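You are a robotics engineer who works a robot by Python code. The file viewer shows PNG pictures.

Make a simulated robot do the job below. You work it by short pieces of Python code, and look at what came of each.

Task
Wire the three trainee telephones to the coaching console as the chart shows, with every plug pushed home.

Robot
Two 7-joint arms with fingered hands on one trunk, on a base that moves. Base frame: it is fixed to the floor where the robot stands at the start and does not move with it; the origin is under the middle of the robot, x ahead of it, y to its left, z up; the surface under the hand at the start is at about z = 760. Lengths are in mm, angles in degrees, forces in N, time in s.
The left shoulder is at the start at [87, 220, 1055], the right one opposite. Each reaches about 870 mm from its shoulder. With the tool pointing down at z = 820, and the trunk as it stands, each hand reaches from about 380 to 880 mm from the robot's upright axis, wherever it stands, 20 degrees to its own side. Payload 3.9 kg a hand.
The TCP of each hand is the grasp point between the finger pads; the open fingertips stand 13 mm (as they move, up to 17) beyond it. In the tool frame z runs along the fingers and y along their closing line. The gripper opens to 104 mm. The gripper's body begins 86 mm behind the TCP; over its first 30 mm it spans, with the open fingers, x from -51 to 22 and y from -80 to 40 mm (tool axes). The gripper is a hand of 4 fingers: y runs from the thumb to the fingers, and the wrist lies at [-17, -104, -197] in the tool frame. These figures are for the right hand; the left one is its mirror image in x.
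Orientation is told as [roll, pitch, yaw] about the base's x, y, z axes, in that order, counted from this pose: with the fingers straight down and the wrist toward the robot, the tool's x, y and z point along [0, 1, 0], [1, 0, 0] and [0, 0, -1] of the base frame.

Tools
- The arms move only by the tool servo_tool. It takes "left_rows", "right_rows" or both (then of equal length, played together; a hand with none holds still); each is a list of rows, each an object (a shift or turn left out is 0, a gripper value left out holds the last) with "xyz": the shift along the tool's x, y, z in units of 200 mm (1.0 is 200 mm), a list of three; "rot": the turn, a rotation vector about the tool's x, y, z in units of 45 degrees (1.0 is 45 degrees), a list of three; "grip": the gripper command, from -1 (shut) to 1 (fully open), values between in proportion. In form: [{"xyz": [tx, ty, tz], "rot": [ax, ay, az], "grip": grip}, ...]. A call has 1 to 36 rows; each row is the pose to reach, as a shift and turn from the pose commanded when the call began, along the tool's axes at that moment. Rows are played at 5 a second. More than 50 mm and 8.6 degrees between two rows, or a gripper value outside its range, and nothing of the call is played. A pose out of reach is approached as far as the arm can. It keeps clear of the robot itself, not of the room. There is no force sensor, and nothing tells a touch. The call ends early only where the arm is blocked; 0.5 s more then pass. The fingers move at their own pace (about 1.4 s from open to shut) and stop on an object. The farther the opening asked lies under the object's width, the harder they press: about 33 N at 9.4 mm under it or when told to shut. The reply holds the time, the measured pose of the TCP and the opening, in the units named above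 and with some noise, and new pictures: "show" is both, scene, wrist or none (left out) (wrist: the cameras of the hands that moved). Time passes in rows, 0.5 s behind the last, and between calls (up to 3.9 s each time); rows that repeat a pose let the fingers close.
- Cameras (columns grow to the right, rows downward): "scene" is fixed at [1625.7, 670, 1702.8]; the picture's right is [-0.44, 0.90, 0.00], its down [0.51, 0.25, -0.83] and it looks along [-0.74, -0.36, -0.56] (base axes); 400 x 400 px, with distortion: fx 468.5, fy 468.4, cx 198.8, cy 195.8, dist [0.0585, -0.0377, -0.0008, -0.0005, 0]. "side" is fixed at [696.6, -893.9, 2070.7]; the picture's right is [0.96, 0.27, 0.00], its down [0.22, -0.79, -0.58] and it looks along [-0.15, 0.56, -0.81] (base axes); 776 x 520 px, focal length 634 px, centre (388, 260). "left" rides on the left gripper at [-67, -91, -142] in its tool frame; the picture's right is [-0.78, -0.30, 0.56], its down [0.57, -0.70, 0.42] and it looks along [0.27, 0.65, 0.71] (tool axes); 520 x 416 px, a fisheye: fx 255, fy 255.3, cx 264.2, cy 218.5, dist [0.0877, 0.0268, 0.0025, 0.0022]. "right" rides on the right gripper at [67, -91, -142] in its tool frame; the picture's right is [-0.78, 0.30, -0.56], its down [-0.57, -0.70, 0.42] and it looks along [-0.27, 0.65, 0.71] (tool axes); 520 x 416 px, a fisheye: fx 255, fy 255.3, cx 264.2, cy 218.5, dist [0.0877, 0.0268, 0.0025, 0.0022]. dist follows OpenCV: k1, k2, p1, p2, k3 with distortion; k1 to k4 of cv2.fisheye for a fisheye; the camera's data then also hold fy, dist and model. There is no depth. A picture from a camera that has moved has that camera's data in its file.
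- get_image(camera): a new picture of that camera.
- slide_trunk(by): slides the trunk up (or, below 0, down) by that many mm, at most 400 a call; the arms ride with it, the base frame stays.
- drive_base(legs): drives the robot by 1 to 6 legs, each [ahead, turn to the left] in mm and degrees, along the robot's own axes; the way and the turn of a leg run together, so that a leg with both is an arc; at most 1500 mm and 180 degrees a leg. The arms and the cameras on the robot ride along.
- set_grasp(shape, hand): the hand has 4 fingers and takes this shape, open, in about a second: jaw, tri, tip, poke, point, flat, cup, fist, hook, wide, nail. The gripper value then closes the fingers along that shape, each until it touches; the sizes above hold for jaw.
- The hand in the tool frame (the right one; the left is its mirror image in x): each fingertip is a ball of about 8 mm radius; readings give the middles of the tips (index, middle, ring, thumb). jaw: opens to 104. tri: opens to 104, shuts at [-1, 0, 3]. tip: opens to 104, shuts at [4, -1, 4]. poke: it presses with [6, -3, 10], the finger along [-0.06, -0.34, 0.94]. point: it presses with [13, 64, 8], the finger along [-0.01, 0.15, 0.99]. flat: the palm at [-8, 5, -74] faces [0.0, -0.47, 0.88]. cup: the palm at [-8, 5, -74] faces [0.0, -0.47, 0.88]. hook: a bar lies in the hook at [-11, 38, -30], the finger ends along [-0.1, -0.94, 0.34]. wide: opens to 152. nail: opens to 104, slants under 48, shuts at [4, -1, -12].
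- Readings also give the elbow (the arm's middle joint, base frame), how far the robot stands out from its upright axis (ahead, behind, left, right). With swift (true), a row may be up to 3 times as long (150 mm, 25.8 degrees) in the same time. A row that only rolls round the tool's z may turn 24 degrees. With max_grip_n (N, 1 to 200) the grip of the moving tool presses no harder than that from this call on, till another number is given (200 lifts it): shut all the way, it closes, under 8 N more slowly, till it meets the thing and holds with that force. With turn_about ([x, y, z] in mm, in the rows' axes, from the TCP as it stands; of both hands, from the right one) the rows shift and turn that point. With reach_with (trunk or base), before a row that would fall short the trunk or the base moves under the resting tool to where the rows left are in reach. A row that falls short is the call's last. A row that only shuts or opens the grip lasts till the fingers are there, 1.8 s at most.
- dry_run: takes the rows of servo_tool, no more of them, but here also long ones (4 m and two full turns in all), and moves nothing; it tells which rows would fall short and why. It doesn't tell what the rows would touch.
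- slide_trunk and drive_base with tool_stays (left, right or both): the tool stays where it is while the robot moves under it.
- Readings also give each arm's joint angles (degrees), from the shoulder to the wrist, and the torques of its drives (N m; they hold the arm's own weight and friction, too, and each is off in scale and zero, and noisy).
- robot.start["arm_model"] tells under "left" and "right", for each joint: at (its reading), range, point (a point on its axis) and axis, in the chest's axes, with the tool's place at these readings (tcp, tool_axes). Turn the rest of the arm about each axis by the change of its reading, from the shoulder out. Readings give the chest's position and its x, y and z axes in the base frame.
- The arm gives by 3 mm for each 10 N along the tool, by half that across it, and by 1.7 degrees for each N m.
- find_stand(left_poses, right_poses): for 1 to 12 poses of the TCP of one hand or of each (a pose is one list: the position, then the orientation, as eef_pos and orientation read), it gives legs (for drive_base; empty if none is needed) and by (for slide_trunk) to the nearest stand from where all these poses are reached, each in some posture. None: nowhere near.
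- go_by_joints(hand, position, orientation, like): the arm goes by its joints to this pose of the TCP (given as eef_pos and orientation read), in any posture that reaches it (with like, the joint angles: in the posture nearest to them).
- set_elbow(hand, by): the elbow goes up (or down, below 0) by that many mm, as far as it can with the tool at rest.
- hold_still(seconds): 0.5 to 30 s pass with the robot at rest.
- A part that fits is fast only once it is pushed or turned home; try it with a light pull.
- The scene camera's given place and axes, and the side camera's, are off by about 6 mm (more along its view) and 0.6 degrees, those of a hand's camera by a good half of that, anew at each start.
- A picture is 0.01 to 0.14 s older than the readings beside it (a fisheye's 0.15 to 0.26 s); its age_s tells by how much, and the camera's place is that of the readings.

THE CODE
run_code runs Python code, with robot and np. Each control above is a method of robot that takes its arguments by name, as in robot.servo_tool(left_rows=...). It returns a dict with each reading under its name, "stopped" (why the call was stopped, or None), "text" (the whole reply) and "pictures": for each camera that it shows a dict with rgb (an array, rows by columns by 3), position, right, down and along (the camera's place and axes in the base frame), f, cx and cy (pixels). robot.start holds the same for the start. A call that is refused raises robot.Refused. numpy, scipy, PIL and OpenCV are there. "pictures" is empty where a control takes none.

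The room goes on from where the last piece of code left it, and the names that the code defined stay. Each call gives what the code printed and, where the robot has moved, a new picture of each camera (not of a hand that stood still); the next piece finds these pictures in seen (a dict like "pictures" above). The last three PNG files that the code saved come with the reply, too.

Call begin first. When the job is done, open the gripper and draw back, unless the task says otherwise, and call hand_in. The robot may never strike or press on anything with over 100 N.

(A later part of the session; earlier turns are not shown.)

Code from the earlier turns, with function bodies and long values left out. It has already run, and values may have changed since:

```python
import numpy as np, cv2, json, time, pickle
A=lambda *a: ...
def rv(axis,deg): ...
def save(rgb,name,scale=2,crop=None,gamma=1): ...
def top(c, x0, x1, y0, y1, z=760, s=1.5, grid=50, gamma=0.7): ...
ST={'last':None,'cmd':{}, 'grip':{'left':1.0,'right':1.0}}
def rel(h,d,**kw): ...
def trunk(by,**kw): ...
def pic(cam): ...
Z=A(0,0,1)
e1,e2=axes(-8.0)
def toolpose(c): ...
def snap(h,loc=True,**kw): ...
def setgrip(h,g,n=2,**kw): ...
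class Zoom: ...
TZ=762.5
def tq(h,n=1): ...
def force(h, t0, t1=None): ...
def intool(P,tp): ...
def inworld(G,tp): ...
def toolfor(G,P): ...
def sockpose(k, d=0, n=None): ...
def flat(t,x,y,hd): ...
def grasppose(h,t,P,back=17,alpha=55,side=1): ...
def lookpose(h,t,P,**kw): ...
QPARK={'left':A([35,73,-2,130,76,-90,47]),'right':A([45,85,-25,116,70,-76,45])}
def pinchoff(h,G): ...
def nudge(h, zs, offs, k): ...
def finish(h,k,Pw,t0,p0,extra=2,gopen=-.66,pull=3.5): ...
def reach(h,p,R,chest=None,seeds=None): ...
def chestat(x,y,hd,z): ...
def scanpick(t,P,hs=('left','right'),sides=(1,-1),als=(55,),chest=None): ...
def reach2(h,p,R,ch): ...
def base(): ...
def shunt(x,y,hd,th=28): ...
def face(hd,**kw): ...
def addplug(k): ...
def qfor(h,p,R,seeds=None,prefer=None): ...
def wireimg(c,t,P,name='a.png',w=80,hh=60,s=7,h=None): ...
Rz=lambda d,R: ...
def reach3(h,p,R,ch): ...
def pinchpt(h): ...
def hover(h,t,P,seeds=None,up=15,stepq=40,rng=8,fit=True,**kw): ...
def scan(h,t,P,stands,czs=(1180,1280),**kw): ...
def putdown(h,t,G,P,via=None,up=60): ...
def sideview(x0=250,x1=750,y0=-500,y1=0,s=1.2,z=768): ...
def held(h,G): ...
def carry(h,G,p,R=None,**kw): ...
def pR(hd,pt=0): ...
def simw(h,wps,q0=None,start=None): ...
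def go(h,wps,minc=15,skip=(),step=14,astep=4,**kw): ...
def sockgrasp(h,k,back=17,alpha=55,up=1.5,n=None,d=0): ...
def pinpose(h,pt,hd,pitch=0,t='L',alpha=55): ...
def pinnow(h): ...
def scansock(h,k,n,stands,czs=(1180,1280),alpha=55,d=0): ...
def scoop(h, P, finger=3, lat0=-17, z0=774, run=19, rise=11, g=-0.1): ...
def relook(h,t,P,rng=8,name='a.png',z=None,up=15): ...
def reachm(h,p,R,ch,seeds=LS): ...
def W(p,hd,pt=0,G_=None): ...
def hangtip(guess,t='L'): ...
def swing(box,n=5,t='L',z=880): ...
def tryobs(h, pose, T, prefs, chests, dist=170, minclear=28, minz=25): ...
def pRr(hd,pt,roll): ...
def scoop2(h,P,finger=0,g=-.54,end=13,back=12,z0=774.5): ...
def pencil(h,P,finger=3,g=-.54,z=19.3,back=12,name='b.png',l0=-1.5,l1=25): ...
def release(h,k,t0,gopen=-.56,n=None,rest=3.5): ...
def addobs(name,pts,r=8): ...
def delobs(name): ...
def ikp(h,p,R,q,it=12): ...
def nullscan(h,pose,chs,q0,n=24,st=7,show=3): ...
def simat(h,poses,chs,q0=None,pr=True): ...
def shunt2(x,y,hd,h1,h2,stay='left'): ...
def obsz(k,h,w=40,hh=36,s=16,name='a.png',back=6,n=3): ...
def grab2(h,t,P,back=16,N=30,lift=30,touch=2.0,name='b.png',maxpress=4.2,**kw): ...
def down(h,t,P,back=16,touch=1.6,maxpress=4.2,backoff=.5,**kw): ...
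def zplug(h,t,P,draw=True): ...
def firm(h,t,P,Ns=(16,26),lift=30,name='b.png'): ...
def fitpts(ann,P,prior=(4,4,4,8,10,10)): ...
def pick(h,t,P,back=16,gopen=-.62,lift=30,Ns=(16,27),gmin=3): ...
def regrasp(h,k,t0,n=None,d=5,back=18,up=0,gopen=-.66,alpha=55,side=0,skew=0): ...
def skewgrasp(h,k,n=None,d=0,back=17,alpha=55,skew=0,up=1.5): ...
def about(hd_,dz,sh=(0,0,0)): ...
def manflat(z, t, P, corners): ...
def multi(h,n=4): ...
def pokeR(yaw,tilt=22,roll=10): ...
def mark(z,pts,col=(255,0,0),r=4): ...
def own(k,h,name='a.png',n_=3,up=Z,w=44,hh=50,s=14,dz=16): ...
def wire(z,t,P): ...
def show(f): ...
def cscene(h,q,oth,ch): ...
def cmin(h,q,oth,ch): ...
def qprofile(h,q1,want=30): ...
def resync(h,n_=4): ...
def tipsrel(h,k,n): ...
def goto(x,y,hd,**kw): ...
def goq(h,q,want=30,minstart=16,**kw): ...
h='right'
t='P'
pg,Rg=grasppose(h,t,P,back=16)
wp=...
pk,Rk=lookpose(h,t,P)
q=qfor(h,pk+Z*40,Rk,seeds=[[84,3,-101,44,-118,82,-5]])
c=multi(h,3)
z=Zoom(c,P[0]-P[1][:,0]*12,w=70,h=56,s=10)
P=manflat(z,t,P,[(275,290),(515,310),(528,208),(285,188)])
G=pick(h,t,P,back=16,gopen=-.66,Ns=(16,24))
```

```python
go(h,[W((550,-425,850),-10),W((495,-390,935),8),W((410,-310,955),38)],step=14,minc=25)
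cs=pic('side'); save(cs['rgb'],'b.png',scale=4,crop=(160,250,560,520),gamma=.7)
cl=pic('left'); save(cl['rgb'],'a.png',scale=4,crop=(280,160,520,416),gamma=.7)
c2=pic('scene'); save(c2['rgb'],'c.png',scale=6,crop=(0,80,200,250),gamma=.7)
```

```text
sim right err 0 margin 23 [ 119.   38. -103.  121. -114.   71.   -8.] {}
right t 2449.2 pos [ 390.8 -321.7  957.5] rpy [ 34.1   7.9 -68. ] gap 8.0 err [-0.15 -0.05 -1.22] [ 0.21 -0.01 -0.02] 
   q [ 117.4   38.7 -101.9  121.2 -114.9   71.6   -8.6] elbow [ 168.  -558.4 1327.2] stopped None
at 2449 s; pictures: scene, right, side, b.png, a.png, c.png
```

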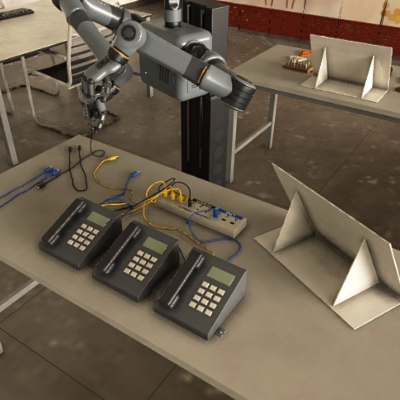

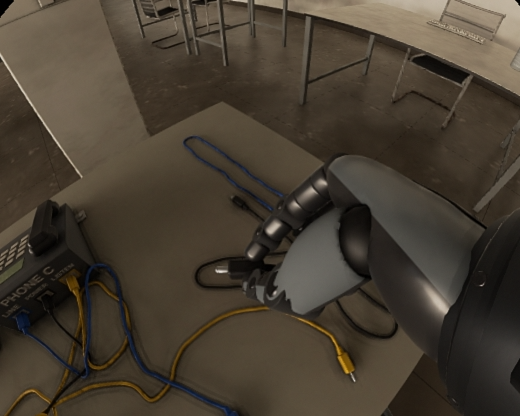

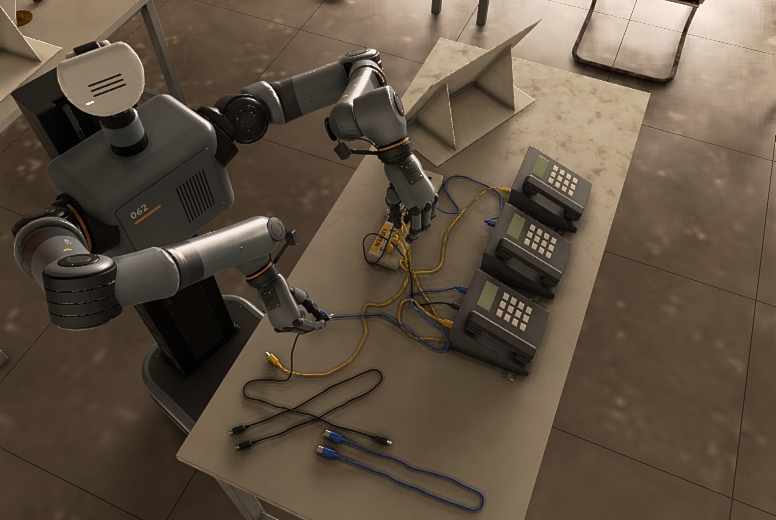

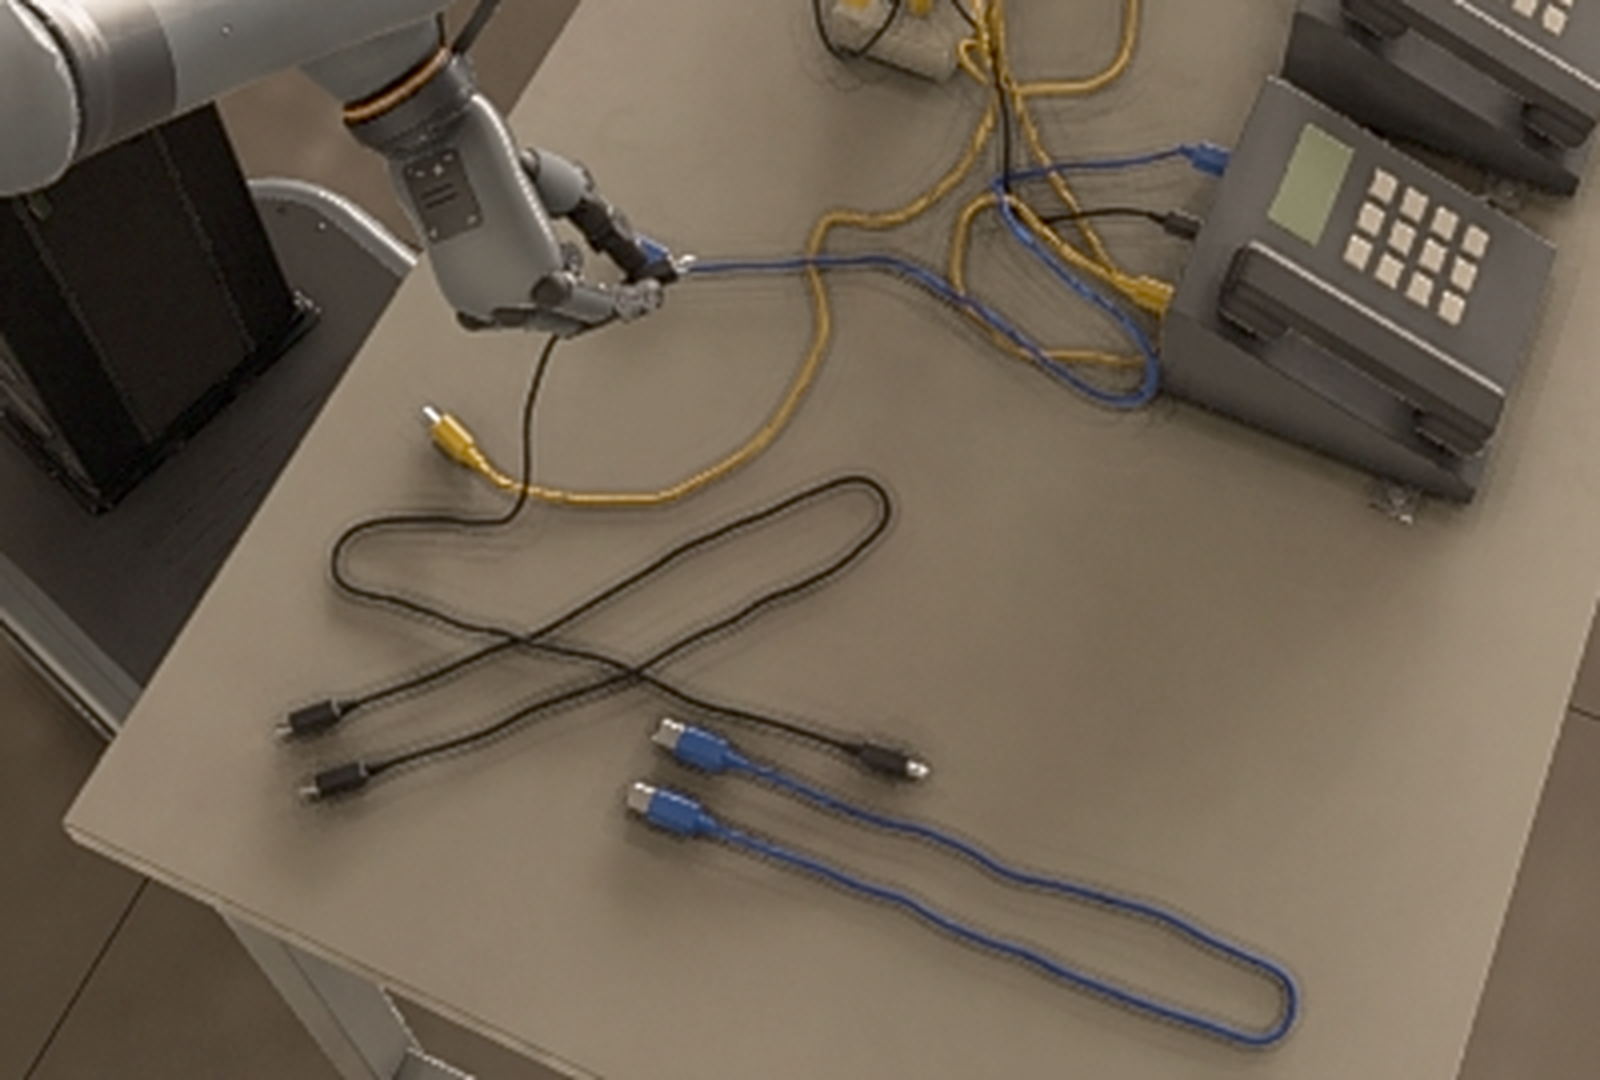

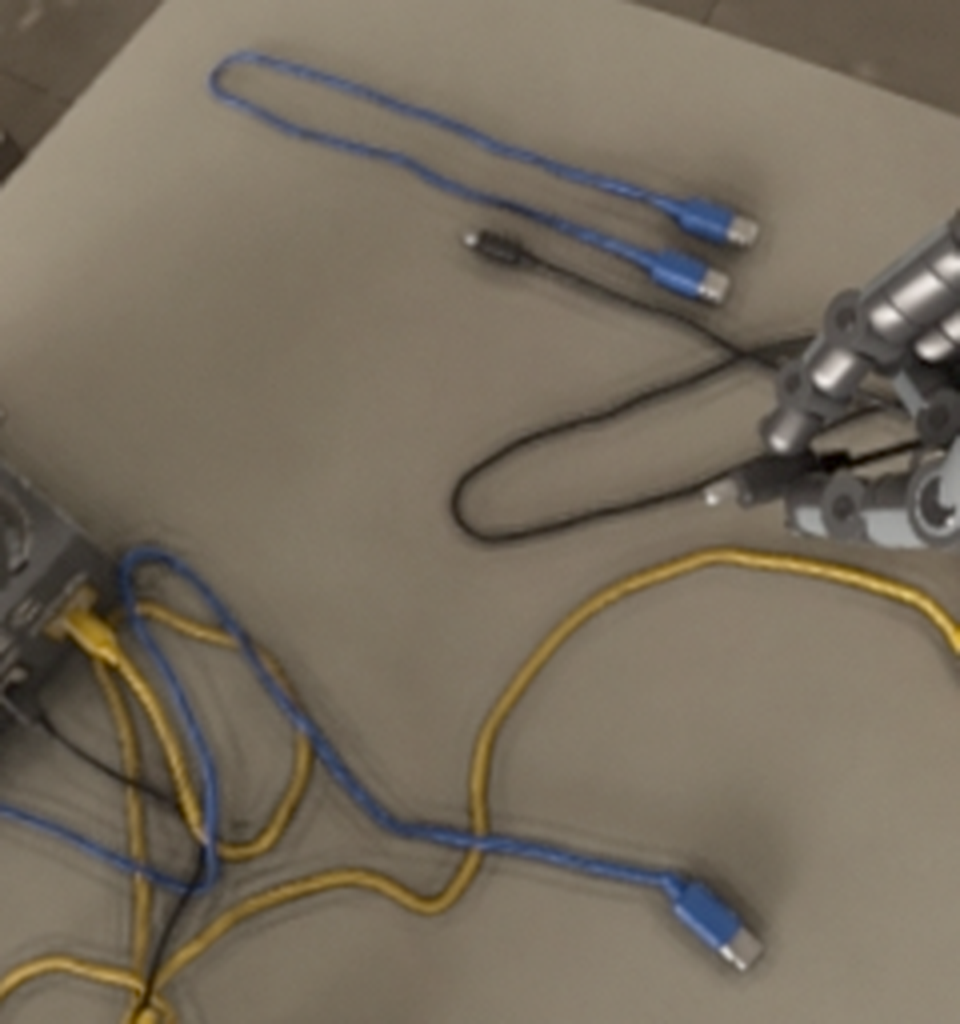

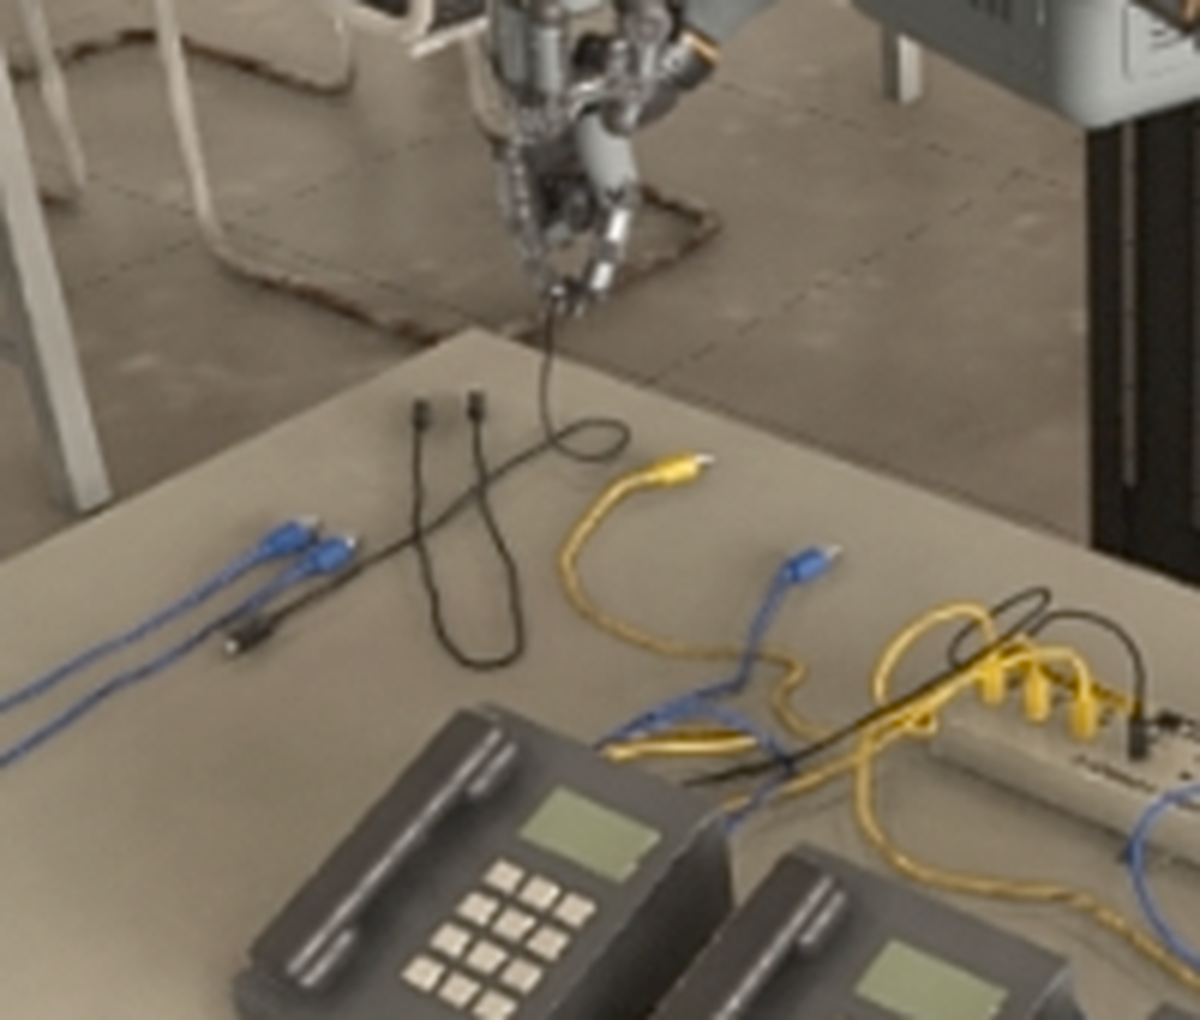

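```python
go(h,[W((360,-200,900),62),W((340,-110,830),76),W((338,-88,785),78)],step=12,minc=18)
c=snap(h,verbose=False); Pn=inworld(G,toolpose(c)); print(Pn[0])
t0=tq(h,2)
rel(h,Z*(TZ+5.8+3.0-Pn[0][2]),step=3,quiet=True,hold=1); print(force(h,t0))
setgrip(h,-.6,n=4,max_grip_n=200)
rel(h,Z*45,step=7,quiet=True)
cs=pic('side'); save(cs['rgb'],'b.png',scale=4,crop=(160,200,560,520),gamma=.7)
c=snap(h,verbose=False); save(top(c,260,420,-220,-40,z=768,s=4,grid=20),'a.png',1)
```

```text
sim right err 0 margin 21 [ 103.    0. -106.  105. -143.   61.  -10.] {'table': (30, 'hand11')}
right t 2455.0 pos [ 331.5 -110.2  788.8] rpy [ 34.1   7.8 -28.2] gap 7.5 err [ 0.61 -1.03  0.08] [ 0.11  0.04 -0.22] 
   q [ 103.5   -0.1 -106.5  104.8 -143.    60.5  -10. ] elbow [ 243.8 -415.7 1200.2] stopped None
[338.78 -87.58 785.03]
[-0.9 -0.7  2.2]
at 2462 s; pictures: scene, right, side, b.png, a.png
```

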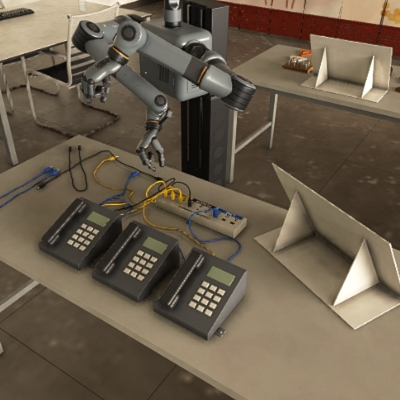

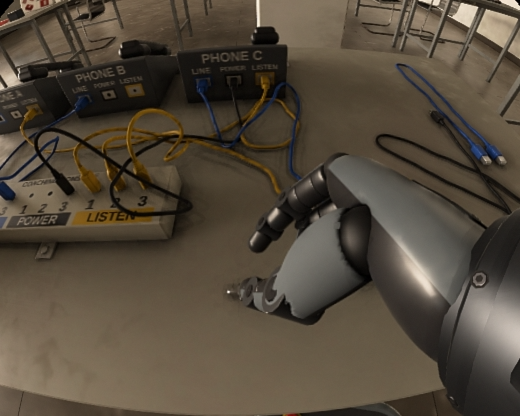

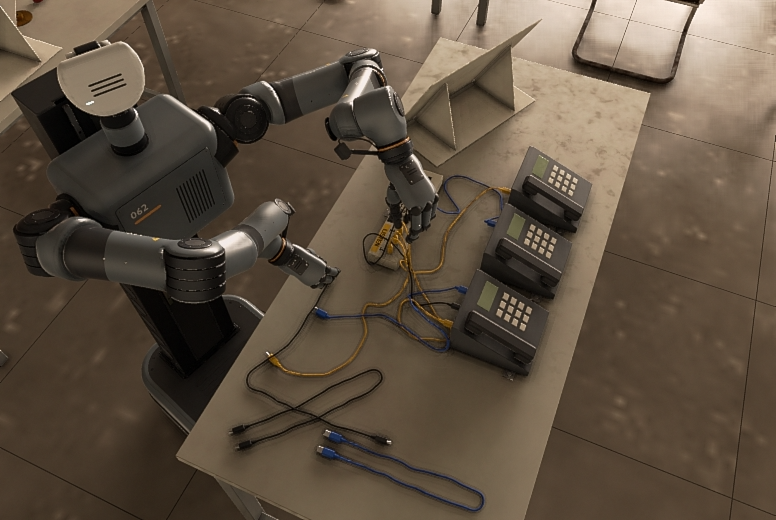

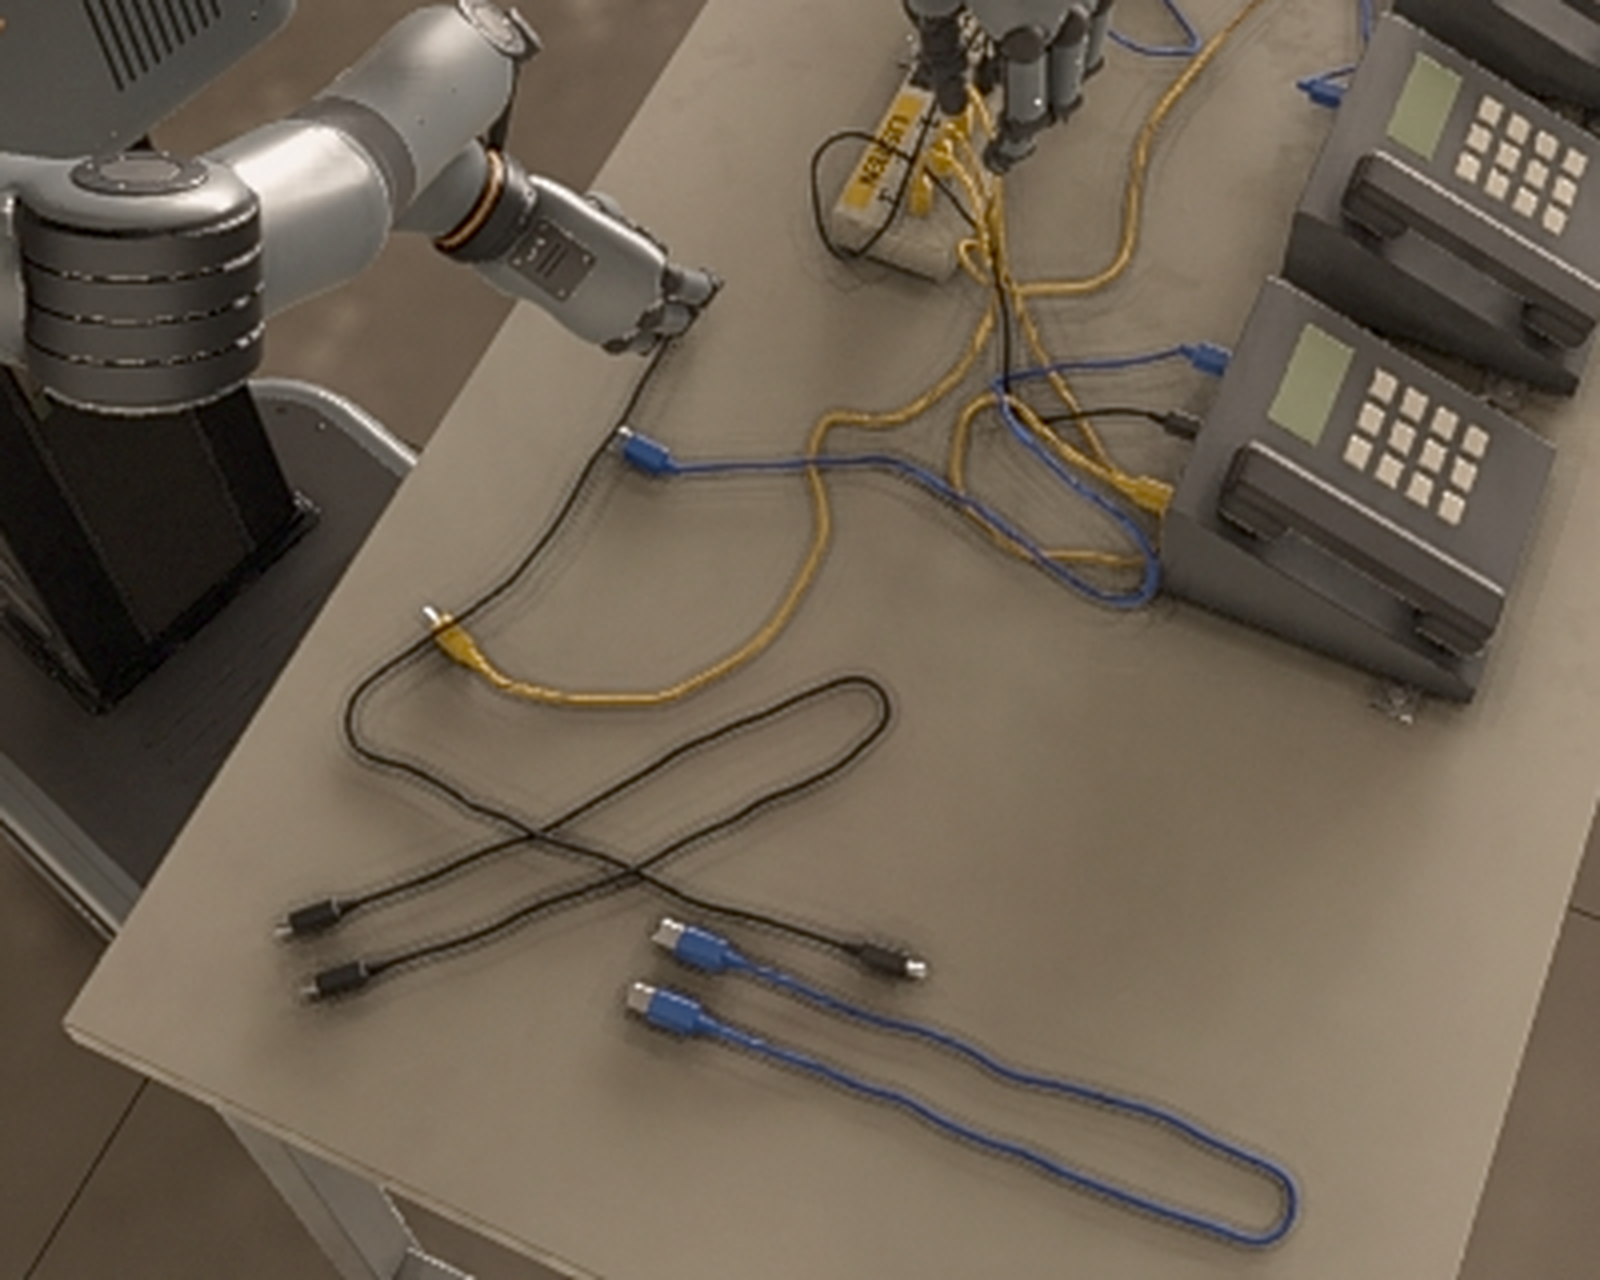

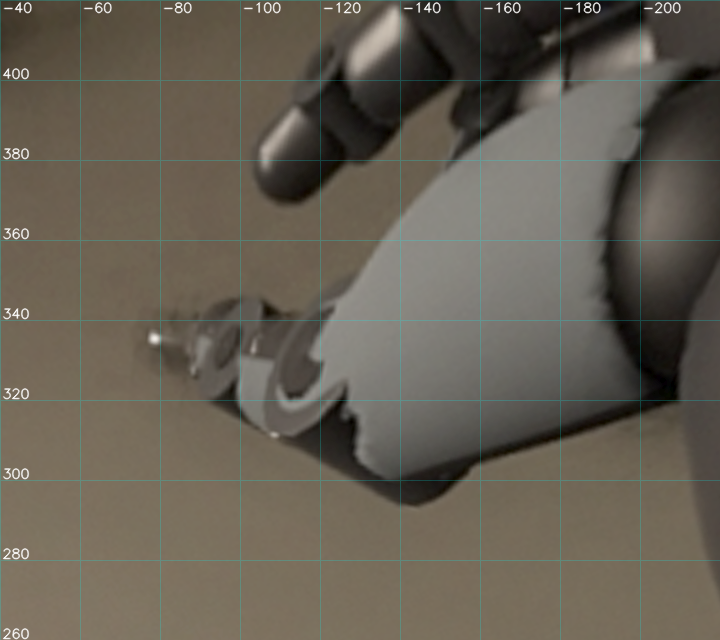

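```python
go(h,[(ST['cmd'][h][0]+Z*70+e1*30-e2*30,ST['cmd'][h][1])],minc=20)
trunk(90)
r=goq('right',QPARK['right'],want=50)
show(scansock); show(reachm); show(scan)
scan('left','P',flat('P',260,-510,-143),[(-34,-183,-25),(-34,-183,-50),(-34,-183,-70),(-40,-350,-40),(-40,-350,-60)],czs=(1160,1250))
```

```text
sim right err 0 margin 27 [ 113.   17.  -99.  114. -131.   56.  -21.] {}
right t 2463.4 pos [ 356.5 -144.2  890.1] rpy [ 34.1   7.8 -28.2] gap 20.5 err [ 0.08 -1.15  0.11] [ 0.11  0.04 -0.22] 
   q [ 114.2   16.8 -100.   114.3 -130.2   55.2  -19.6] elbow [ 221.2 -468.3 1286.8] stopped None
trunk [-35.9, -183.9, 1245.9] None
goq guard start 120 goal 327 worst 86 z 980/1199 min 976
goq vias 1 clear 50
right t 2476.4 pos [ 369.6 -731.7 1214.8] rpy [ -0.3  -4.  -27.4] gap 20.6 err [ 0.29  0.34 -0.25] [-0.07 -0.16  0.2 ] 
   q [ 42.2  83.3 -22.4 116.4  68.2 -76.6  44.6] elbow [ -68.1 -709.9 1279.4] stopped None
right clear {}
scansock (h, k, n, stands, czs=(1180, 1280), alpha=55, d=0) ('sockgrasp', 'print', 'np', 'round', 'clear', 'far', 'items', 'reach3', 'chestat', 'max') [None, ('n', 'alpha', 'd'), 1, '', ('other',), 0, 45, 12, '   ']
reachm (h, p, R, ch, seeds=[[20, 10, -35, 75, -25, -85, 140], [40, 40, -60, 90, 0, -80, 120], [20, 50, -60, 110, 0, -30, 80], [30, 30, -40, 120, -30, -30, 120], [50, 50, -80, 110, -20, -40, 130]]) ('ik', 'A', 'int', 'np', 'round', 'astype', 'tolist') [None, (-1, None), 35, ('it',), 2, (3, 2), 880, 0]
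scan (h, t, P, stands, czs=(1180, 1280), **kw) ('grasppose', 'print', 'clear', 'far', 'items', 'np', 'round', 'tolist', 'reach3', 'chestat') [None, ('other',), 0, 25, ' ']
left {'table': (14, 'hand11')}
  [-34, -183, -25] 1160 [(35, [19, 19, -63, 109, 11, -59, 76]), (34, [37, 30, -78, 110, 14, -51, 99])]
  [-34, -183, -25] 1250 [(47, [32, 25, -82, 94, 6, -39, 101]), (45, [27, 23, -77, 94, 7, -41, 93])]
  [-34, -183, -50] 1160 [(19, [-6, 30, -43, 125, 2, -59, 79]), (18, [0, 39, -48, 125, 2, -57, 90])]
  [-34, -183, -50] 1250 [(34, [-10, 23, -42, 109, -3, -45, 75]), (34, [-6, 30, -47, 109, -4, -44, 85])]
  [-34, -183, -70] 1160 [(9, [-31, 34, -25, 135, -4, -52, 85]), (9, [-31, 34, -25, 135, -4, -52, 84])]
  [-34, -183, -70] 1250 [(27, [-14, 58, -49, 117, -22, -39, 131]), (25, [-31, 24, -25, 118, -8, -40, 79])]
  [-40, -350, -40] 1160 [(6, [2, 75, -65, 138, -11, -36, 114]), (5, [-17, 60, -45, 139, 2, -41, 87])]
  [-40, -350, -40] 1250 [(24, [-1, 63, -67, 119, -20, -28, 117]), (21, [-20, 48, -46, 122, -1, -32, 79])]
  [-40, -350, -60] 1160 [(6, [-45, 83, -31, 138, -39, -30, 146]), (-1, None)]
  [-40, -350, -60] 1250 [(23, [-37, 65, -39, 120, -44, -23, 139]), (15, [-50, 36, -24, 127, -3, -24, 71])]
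at 2476 s; pictures: scene, right, left, side
```

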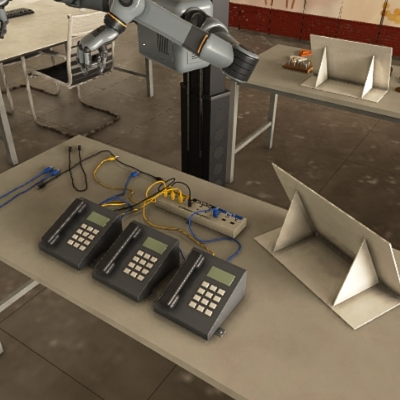

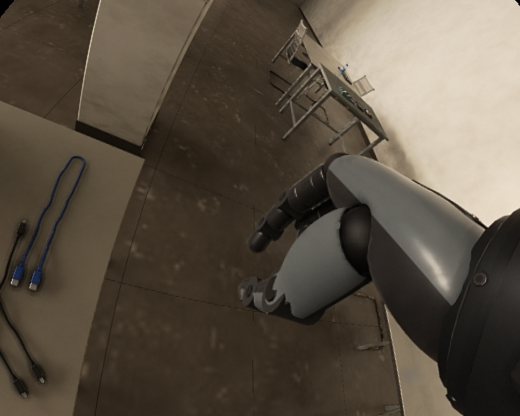

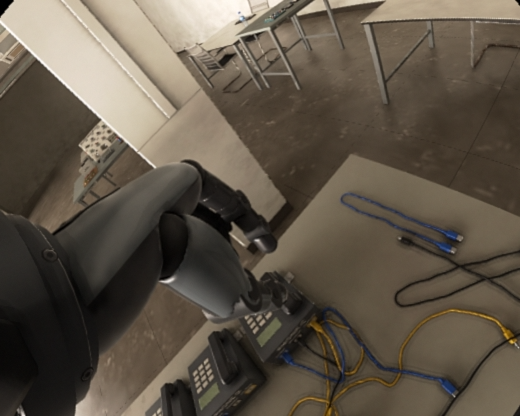

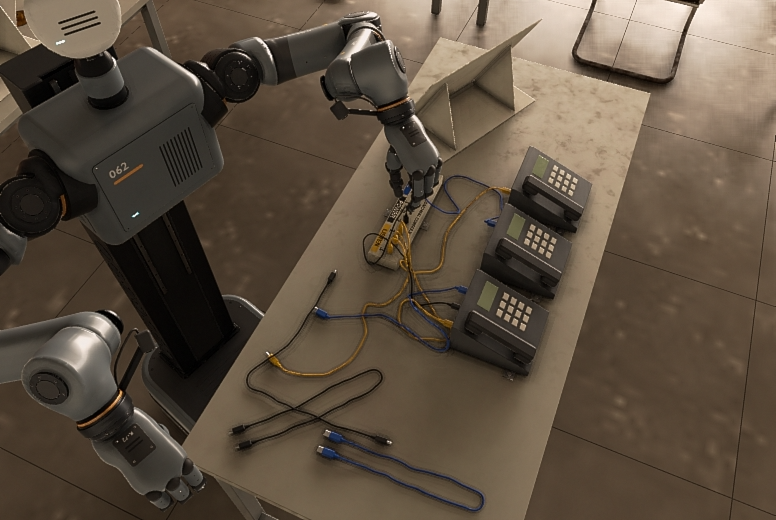

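```python
for ang in (-20,-10):
    nn=rv(Z,ang)@(-e1)
    scansock('left','KP2',nn,[(-36,-184,-25),(-36,-184,-10),(-36,-184,10),(-36,-184,-45),(-20,-60,-25),(-20,-60,0),(-20,60,-25),(-20,60,-45)],czs=(1246,))
```

```text
left KP2 [-0.9  0.5  0. ] {'chart': (36, 'hand17'), 'console': (7, 'hand5'), 'plugKY1': (26, 'hand2'), 'plugKL3': (10, 'hand7'), 'arch': (24, 'hand0'), 'archB': (17, 'hand8'), 'plugKP3': (-4, 'hand0'), 'cordK': (16, 'hand11'), 'table': (35, 'hand18')}
    (-36, -184, -25) 1246 [(18, [-29, 30, 37, 89, 115, -82, -148]), (18, [-18, 90, -58, 86, 36, 68, -38])]
    (-36, -184, -10) 1246 [(18, [-15, 38, 17, 87, 114, -77, -145]), (18, [9, 82, -69, 82, 20, 60, -25])]
    (-36, -184, 10) 1246 [(18, [12, 36, -8, 76, 111, -75, -144]), (18, [40, 62, -88, 68, 9, 59, -13])]
    (-36, -184, -45) 1246 [(18, [-39, 17, 61, 83, 115, -93, -152]), (18, [-37, 89, -66, 82, 57, 88, -51])]
    (-20, -60, -25) 1246 [(18, [-36, 27, 23, 109, 112, -63, -142]), (18, [-13, 92, -59, 108, 46, 49, -52])]
    (-20, -60, 0) 1246 [(18, [-7, 39, -9, 101, 109, -56, -136]), (18, [29, 72, -83, 96, 21, 38, -28])]
    (-20, 60, -25) 1246 [(18, [-34, 38, 2, 118, 109, -37, -136]), (18, [-29, 57, -25, 107, -7, 25, -17])]
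left KP2 [-1.   0.3  0. ] {'console': (7, 'hand5'), 'plugKY1': (20, 'hand2'), 'plugKL3': (18, 'hand7'), 'arch': (23, 'hand1'), 'archB': (28, 'hand8'), 'plugKP3': (-5, 'hand0'), 'cordK': (12, 'hand9'), 'table': (35, 'hand18')}
    (-36, -184, -25) 1246 [(28, [-33, 24, 38, 96, 113, -73, -144]), (34, [-22, 93, -56, 95, 50, 62, -46])]
    (-36, -184, -10) 1246 [(30, [-21, 35, 18, 95, 113, -66, -141]), (34, [3, 85, -65, 92, 33, 50, -34])]
    (-36, -184, 10) 1246 [(33, [5, 36, -7, 86, 109, -63, -138]), (34, [37, 66, -86, 80, 19, 46, -19])]
    (-36, -184, -45) 1246 [(26, [-30, 91, -68, 70, -113, -88, 145]), (29, [-36, 92, -68, 91, 68, 86, -55])]
    (-20, -60, -25) 1246 [(32, [7, 94, -75, 97, -124, -53, 137]), (28, [-17, 93, -56, 116, 63, 46, -65])]
    (-20, -60, 0) 1246 [(34, [-12, 41, -12, 108, 106, -41, -132]), (34, [22, 73, -76, 106, 39, 27, -45])]
    (-20, 60, -25) 1246 [(24, [-32, 59, -26, 119, 38, 12, -60]), (31, [-35, 47, -21, 111, -9, 16, -20])]
    (-20, 60, -45) 1246 [(17, [-12, 94, -69, 105, -100, -62, 117]), (16, [-26, 95, -56, 127, 88, 59, -85])]
at 2476 s; pictures: none, as the robot has not moved
```

```python
h='left'; t='P'; k='KP2'; n=rv(Z,-14)@(-e1)
P=flat('P',260,-510,-143)
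pg,Rg=grasppose(h,t,P,back=16); G=intool(P,(pg,Rg))
def interp(poses,m=4):
    from scipy.spatial.transform import Rotation as Ro, Slerp
    o=[poses[0]]
    for (p0_,R0_),(p1_,R1_) in zip(poses[:-1],poses[1:]):
        s=Slerp([0,1],Ro.from_matrix([R0_,R1_]))
        for f_ in np.linspace(0,1,m+1)[1:]: o.append((p0_+(p1_-p0_)*f_,s(f_).as_matrix()))
    return o
wp=[(pg,Rg),W((290,-480,930),-143,-10),W((390,-270,1000),-165,-45),W((410,-20,960),-190,-80),W((420,130,900),-202,-90),toolfor(G,sockpose(k,30,n)),toolfor(G,sockpose(k,0,n))]
def simpath(h,wp,chs,q0,m=5):
    ch=chestat(*chs); q=A(q0,).astype(float) if hasattr(A(q0),'astype') else A(q0); out=[]
    return simat(h,interp(wp,m),chs,q0=q0,pr=False)
for chs in [(-36,-184,-25,1246),(-36,-184,-10,1246),(-36,-184,5,1246),(-36,-184,-10,1320)]:
    o=simpath(h,wp,chs,[27,23,-77,94,7,-41,93]); print(chs,o)
```

```text
(-36, -184, -25, 1246) ([(0, 46, 340), (0, 42, 326), (0, 35, 315), (0, 30, 306), (0, 25, 299), (0, 21, 293), (0, 14, 262), (0, 8, 236), (0, 2, 218), (31, 2, 223), (57, 2, 264), (111, 2, 345), (200, 2, 358), (307, 2, 293), (236, 2, 276), (129, 2, 225), (55, 2, 205), (0, 3, 182), (0, 10, 149), (0, 18, 117), (0, 25, 84), (0, 27, 78), (0, 28, 73), (0, 30, 67), (0, 32, 61), (0, 32, 56), (0, 31, 56), (0, 30, 56), (0, 29, 56), (0, 28, 56), (0, 27, 56)], array([ -29.37,   22.5 ,   41.26,   93.83,  109.38,  -80.25, -144.04]))
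(-36, -184, -10, 1246) ([(0, 32, 362), (0, 35, 345), (0, 38, 331), (0, 40, 319), (0, 36, 308), (0, 31, 299), (0, 24, 267), (0, 18, 237), (0, 12, 211), (0, 7, 188), (0, 3, 169), (46, 2, 150), (84, 2, 178), (45, 2, 200), (0, 7, 220), (0, 12, 218), (0, 18, 212), (0, 17, 182), (0, 14, 149), (0, 10, 117), (0, 7, 84), (0, 7, 78), (0, 10, 73), (0, 13, 67), (0, 14, 61), (0, 15, 56), (0, 15, 56), (0, 15, 56), (0, 16, 56), (0, 16, 56), (0, 16, 56)], array([  53.45,   82.02, -117.96,   74.25, -134.72,  -65.99,  155.07]))
(-36, -184, 5, 1246) ([(0, 17, 395), (0, 20, 375), (0, 23, 358), (0, 25, 343), (0, 27, 330), (0, 29, 320), (0, 36, 288), (0, 29, 259), (0, 24, 233), (0, 19, 210), (0, 15, 189), (0, 8, 166), (0, 5, 181), (0, 6, 200), (0, 13, 213), (0, 20, 237), (0, 25, 214), (0, 31, 182), (0, 37, 149), (0, 43, 117), (0, 50, 84), (0, 54, 78), (0, 57, 73), (0, 58, 67), (0, 58, 61), (0, 58, 56), (0, 59, 56), (0, 59, 56), (0, 59, 56), (0, 60, 56), (0, 60, 56)], array([ 10.22,  58.24, -44.92,  71.17, -19.47,  54.73,   1.4 ]))
(-36, -184, -10, 1320) ([(0, 26, 399), (0, 30, 375), (0, 33, 356), (0, 36, 341), (0, 39, 327), (0, 40, 315), (0, 33, 282), (0, 26, 251), (0, 20, 223), (0, 14, 199), (0, 10, 177), (0, 6, 157), (0, 5, 174), (0, 9, 193), (0, 17, 209), (0, 20, 209), (0, 22, 195), (0, 19, 180), (0, 19, 149), (0, 19, 117), (0, 19, 84), (0, 20, 78), (0, 20, 73), (0, 19, 67), (0, 19, 61), (0, 18, 56), (0, 18, 56), (0, 18, 56), (0, 18, 56), (0, 18, 56), (0, 17, 56)], array([  43.13,   67.48, -115.12,   55.76, -130.49,  -71.5 ,  154.04]))
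at 2476 s; pictures: none, as the robot has not moved
```

```python
wp=[W((290,-480,930),-143,-10),W((420,-270,990),-160,-35),W((440,-30,960),-185,-75),W((420,130,900),-202,-90),toolfor(G,sockpose(k,30,n)),toolfor(G,sockpose(k,0,n))]
for chs in [(-36,-184,5,1340),(-36,-184,-5,1340),(-36,-184,10,1300)]:
    o=simpath(h,wp,chs,[27,23,-77,94,7,-41,93],m=4); print(chs,[(a_,b_) for a_,b_,_ in o[0]],np.round(o[1]))
pk,Rk=lookpose(h,t,P)
q=qfor(h,pk+Z*50,Rk,seeds=[[27,23,-77,94,7,-41,93]])
r=goq(h,q,want=45)
setgrip(h,-.65,n=2,max_grip_n=200)
go(h,[(pk+Z*12,Rk)])
c=multi(h,3); z=Zoom(c,P[0]-P[1][:,0]*12,w=70,h=56,s=10); save(z.im,'a.png',1)
save(top(c,300,480,-520,-360,z=766,s=6,grid=50),'b.png',1)
```

```text
(-36, -184, 5, 1340) [(0, 24), (0, 34), (0, 40), (0, 34), (0, 31), (0, 24), (0, 21), (0, 23), (0, 30), (0, 37), (0, 44), (0, 53), (0, 59), (0, 58), (0, 58), (0, 57), (0, 53), (0, 52), (0, 50), (0, 48), (0, 46)] [ 22.  48. -68.  49.  -0.  61. -15.]
(-36, -184, -5, 1340) [(0, 34), (0, 39), (0, 32), (0, 27), (0, 23), (0, 17), (0, 15), (0, 20), (0, 29), (0, 35), (0, 40), (0, 40), (0, 42), (0, 47), (0, 52), (0, 55), (0, 54), (0, 54), (0, 54), (0, 54), (0, 52)] [  5.  54. -50.  55.  -4.  61. -16.]
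(-36, -184, 10, 1300) [(0, 21), (0, 30), (0, 39), (0, 34), (0, 31), (0, 23), (0, 19), (0, 20), (0, 26), (0, 33), (0, 40), (0, 48), (0, 58), (0, 61), (0, 60), (0, 59), (0, 57), (0, 57), (0, 57), (0, 55), (0, 54)] [ 24.  50. -65.  56.  -9.  58.  -8.]
qfor [ 32.  33. -74. 109.  16. -47.  91.] margin 35
goq guard start 145 goal 84 worst 84 z 1228/857 min 857
goq vias 0 clear 45
left t 2480.4 pos [ 309.3 -470.5  856.8] rpy [-34.2   7.9 -36.8] gap 20.1 err [-0.68 -0.16 -0.67] [ 0.01 -0.11  0.01] 
   q [ 29.7  32.3 -72.  108.7  15.6 -47.5  88.8] elbow [ 320.9   28.6 1052.3] stopped None
left clear {}
sim left err 0 margin 39 [ 28.  30. -74. 102.  13. -42.  89.] {}
left t 2481.9 pos [ 309.  -472.2  819.3] rpy [-34.3   7.8 -36.9] gap 14.9 err [-0.35 -0.16  0.16] [-0.14 -0.15 -0.07] 
   q [ 27.4  29.5 -72.9 101.9  13.  -42.5  87.9] elbow [ 303.    21.7 1039.2] stopped None
at 2482 s; pictures: scene, left, side, a.png, b.png
```

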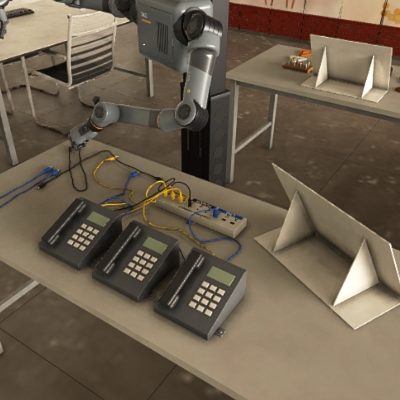

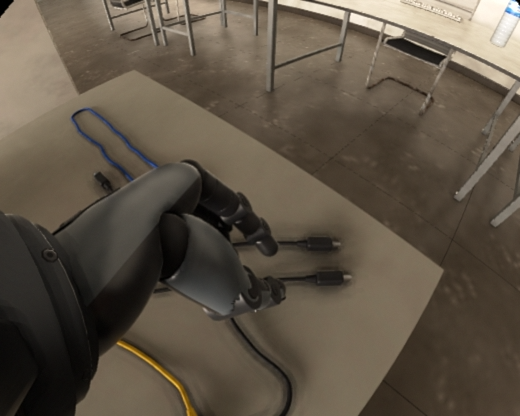

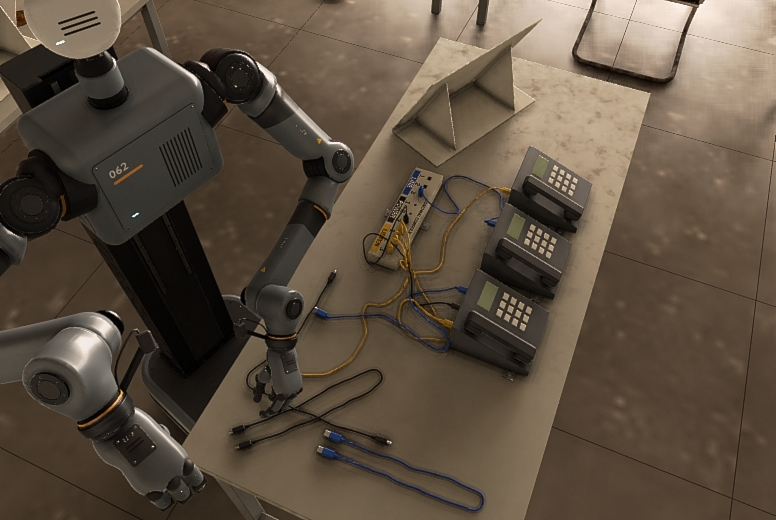

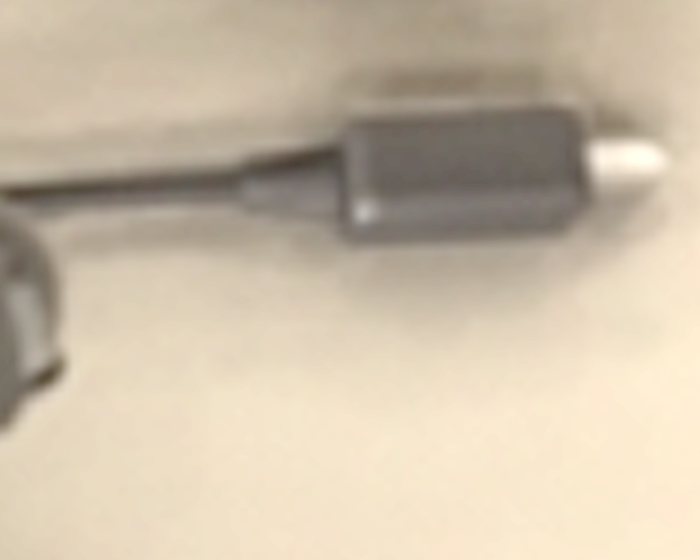

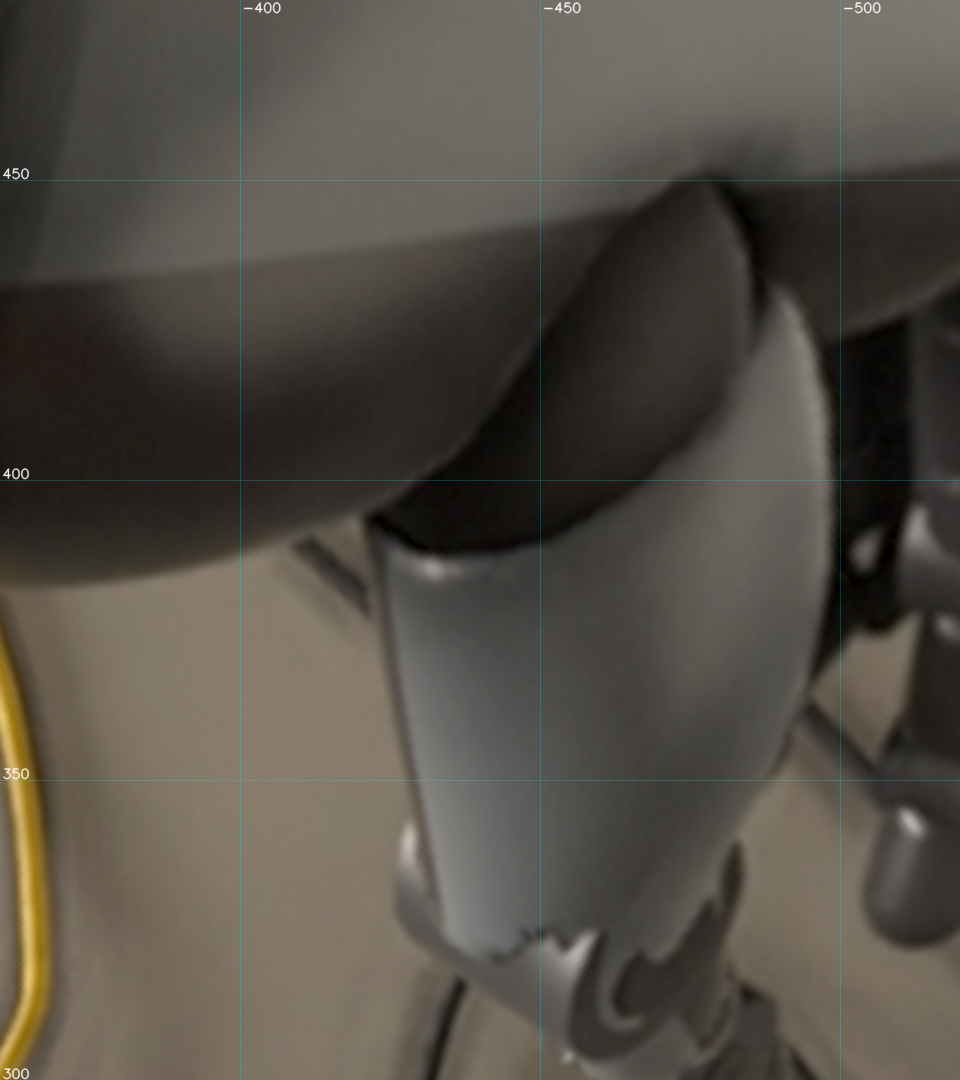

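```python
P=manflat(z,t,P,[(582,108),(355,120),(362,215),(590,200)])
G=pick(h,t,P,back=16,gopen=-.62,Ns=(16,24))
```

```text
manflat [ 255.01 -525.84 -143.45] [ 0.2 -0.3 -1.  -0.4 -0.3  0.2  1.1  0.4]
vfix d [-35.99 -40.43 -25.4 ] [-0.02  0.07 -0.45]
vfix d [  0.18   1.88 -15.78] [-0.04 -0.08 -0.04]
mean corr [-1.03 -1.13 -0.5 ]
pressed 1.8 F [-0.94  0.02  3.15]
soft gap 7.0 [-1.13 -0.24  2.86]
gaps [4.4, 4.7, 3.9, 3.3] [[-7.9, 9.0, 5.0], [0.4, -12.1, 3.5]]
at 2506 s; pictures: scene, left, side, a.png, b.png
```

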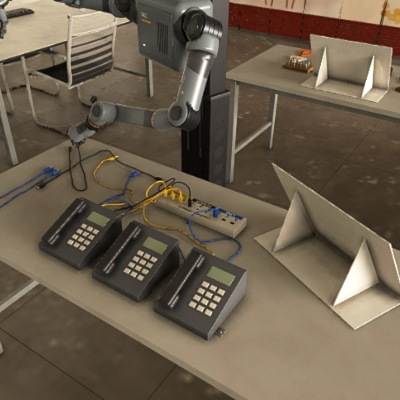

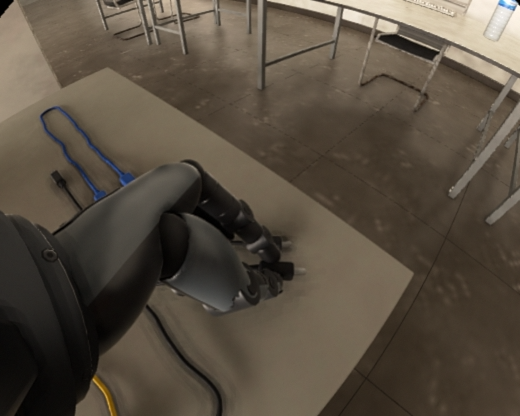

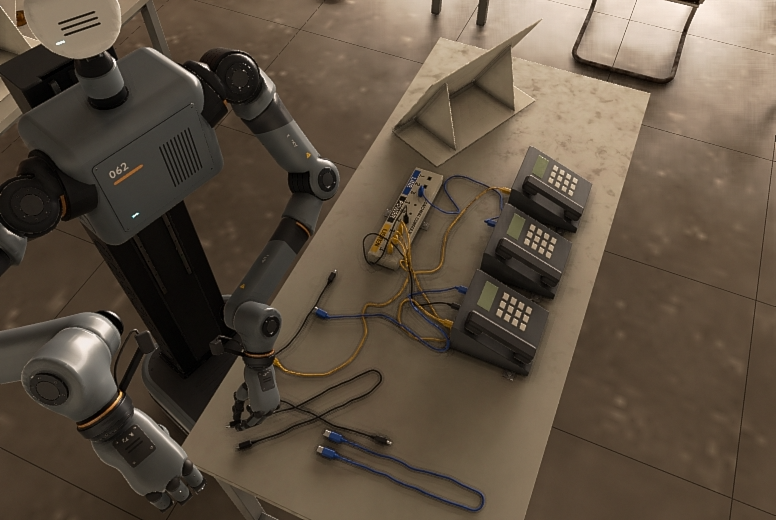

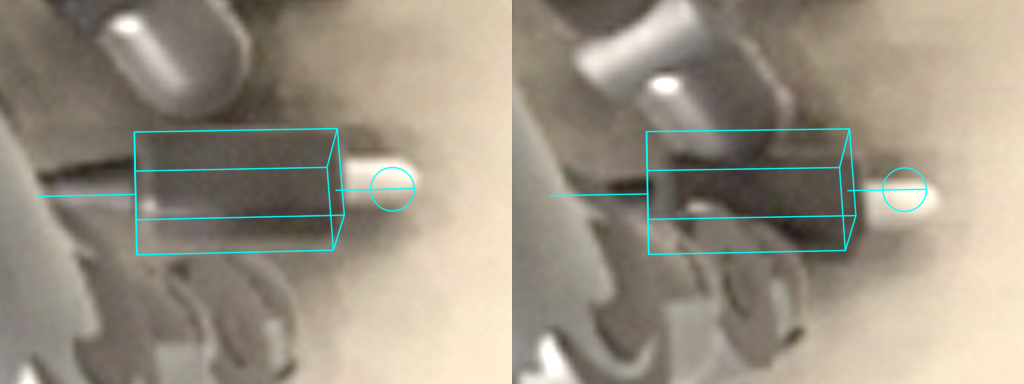

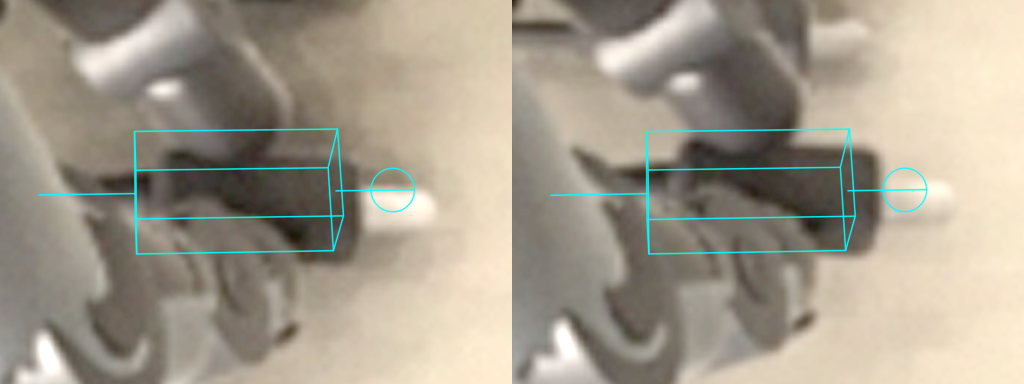

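```python
Gp=G[0]-G[1][:,0]*16; R_=rv(G[1][:,2],-6)@G[1]; G=(Gp+R_[:,0]*19,R_)
go(h,[W((275,-510,850),-145,-5),W((320,-475,940),-145,-10)],step=12)
cs=pic('side'); save(cs['rgb'],'b.png',scale=5,crop=(180,300,440,500),gamma=.7)
c2=pic('scene'); save(c2['rgb'],'c.png',scale=7,crop=(0,90,160,220),gamma=.7)
cr=pic('right'); save(cr['rgb'],'a.png',scale=5,crop=(0,180,160,416),gamma=.6)
```

```text
sim left err 0 margin 23 [ 36.  34. -67. 121.  17. -69.  90.] {}
left t 2509.2 pos [ 336.4 -459.9  945.4] rpy [-25.2   4.  -31.7] gap 3.3 err [ 0.76  0.27 -1.37] [-0.26 -0.18  0.08] 
   q [ 33.8  32.5 -65.5 120.5  15.9 -69.7  87.6] elbow [ 337.3   16.3 1062.9] stopped None
at 2509 s; pictures: scene, left, side, b.png, c.png, a.png
```

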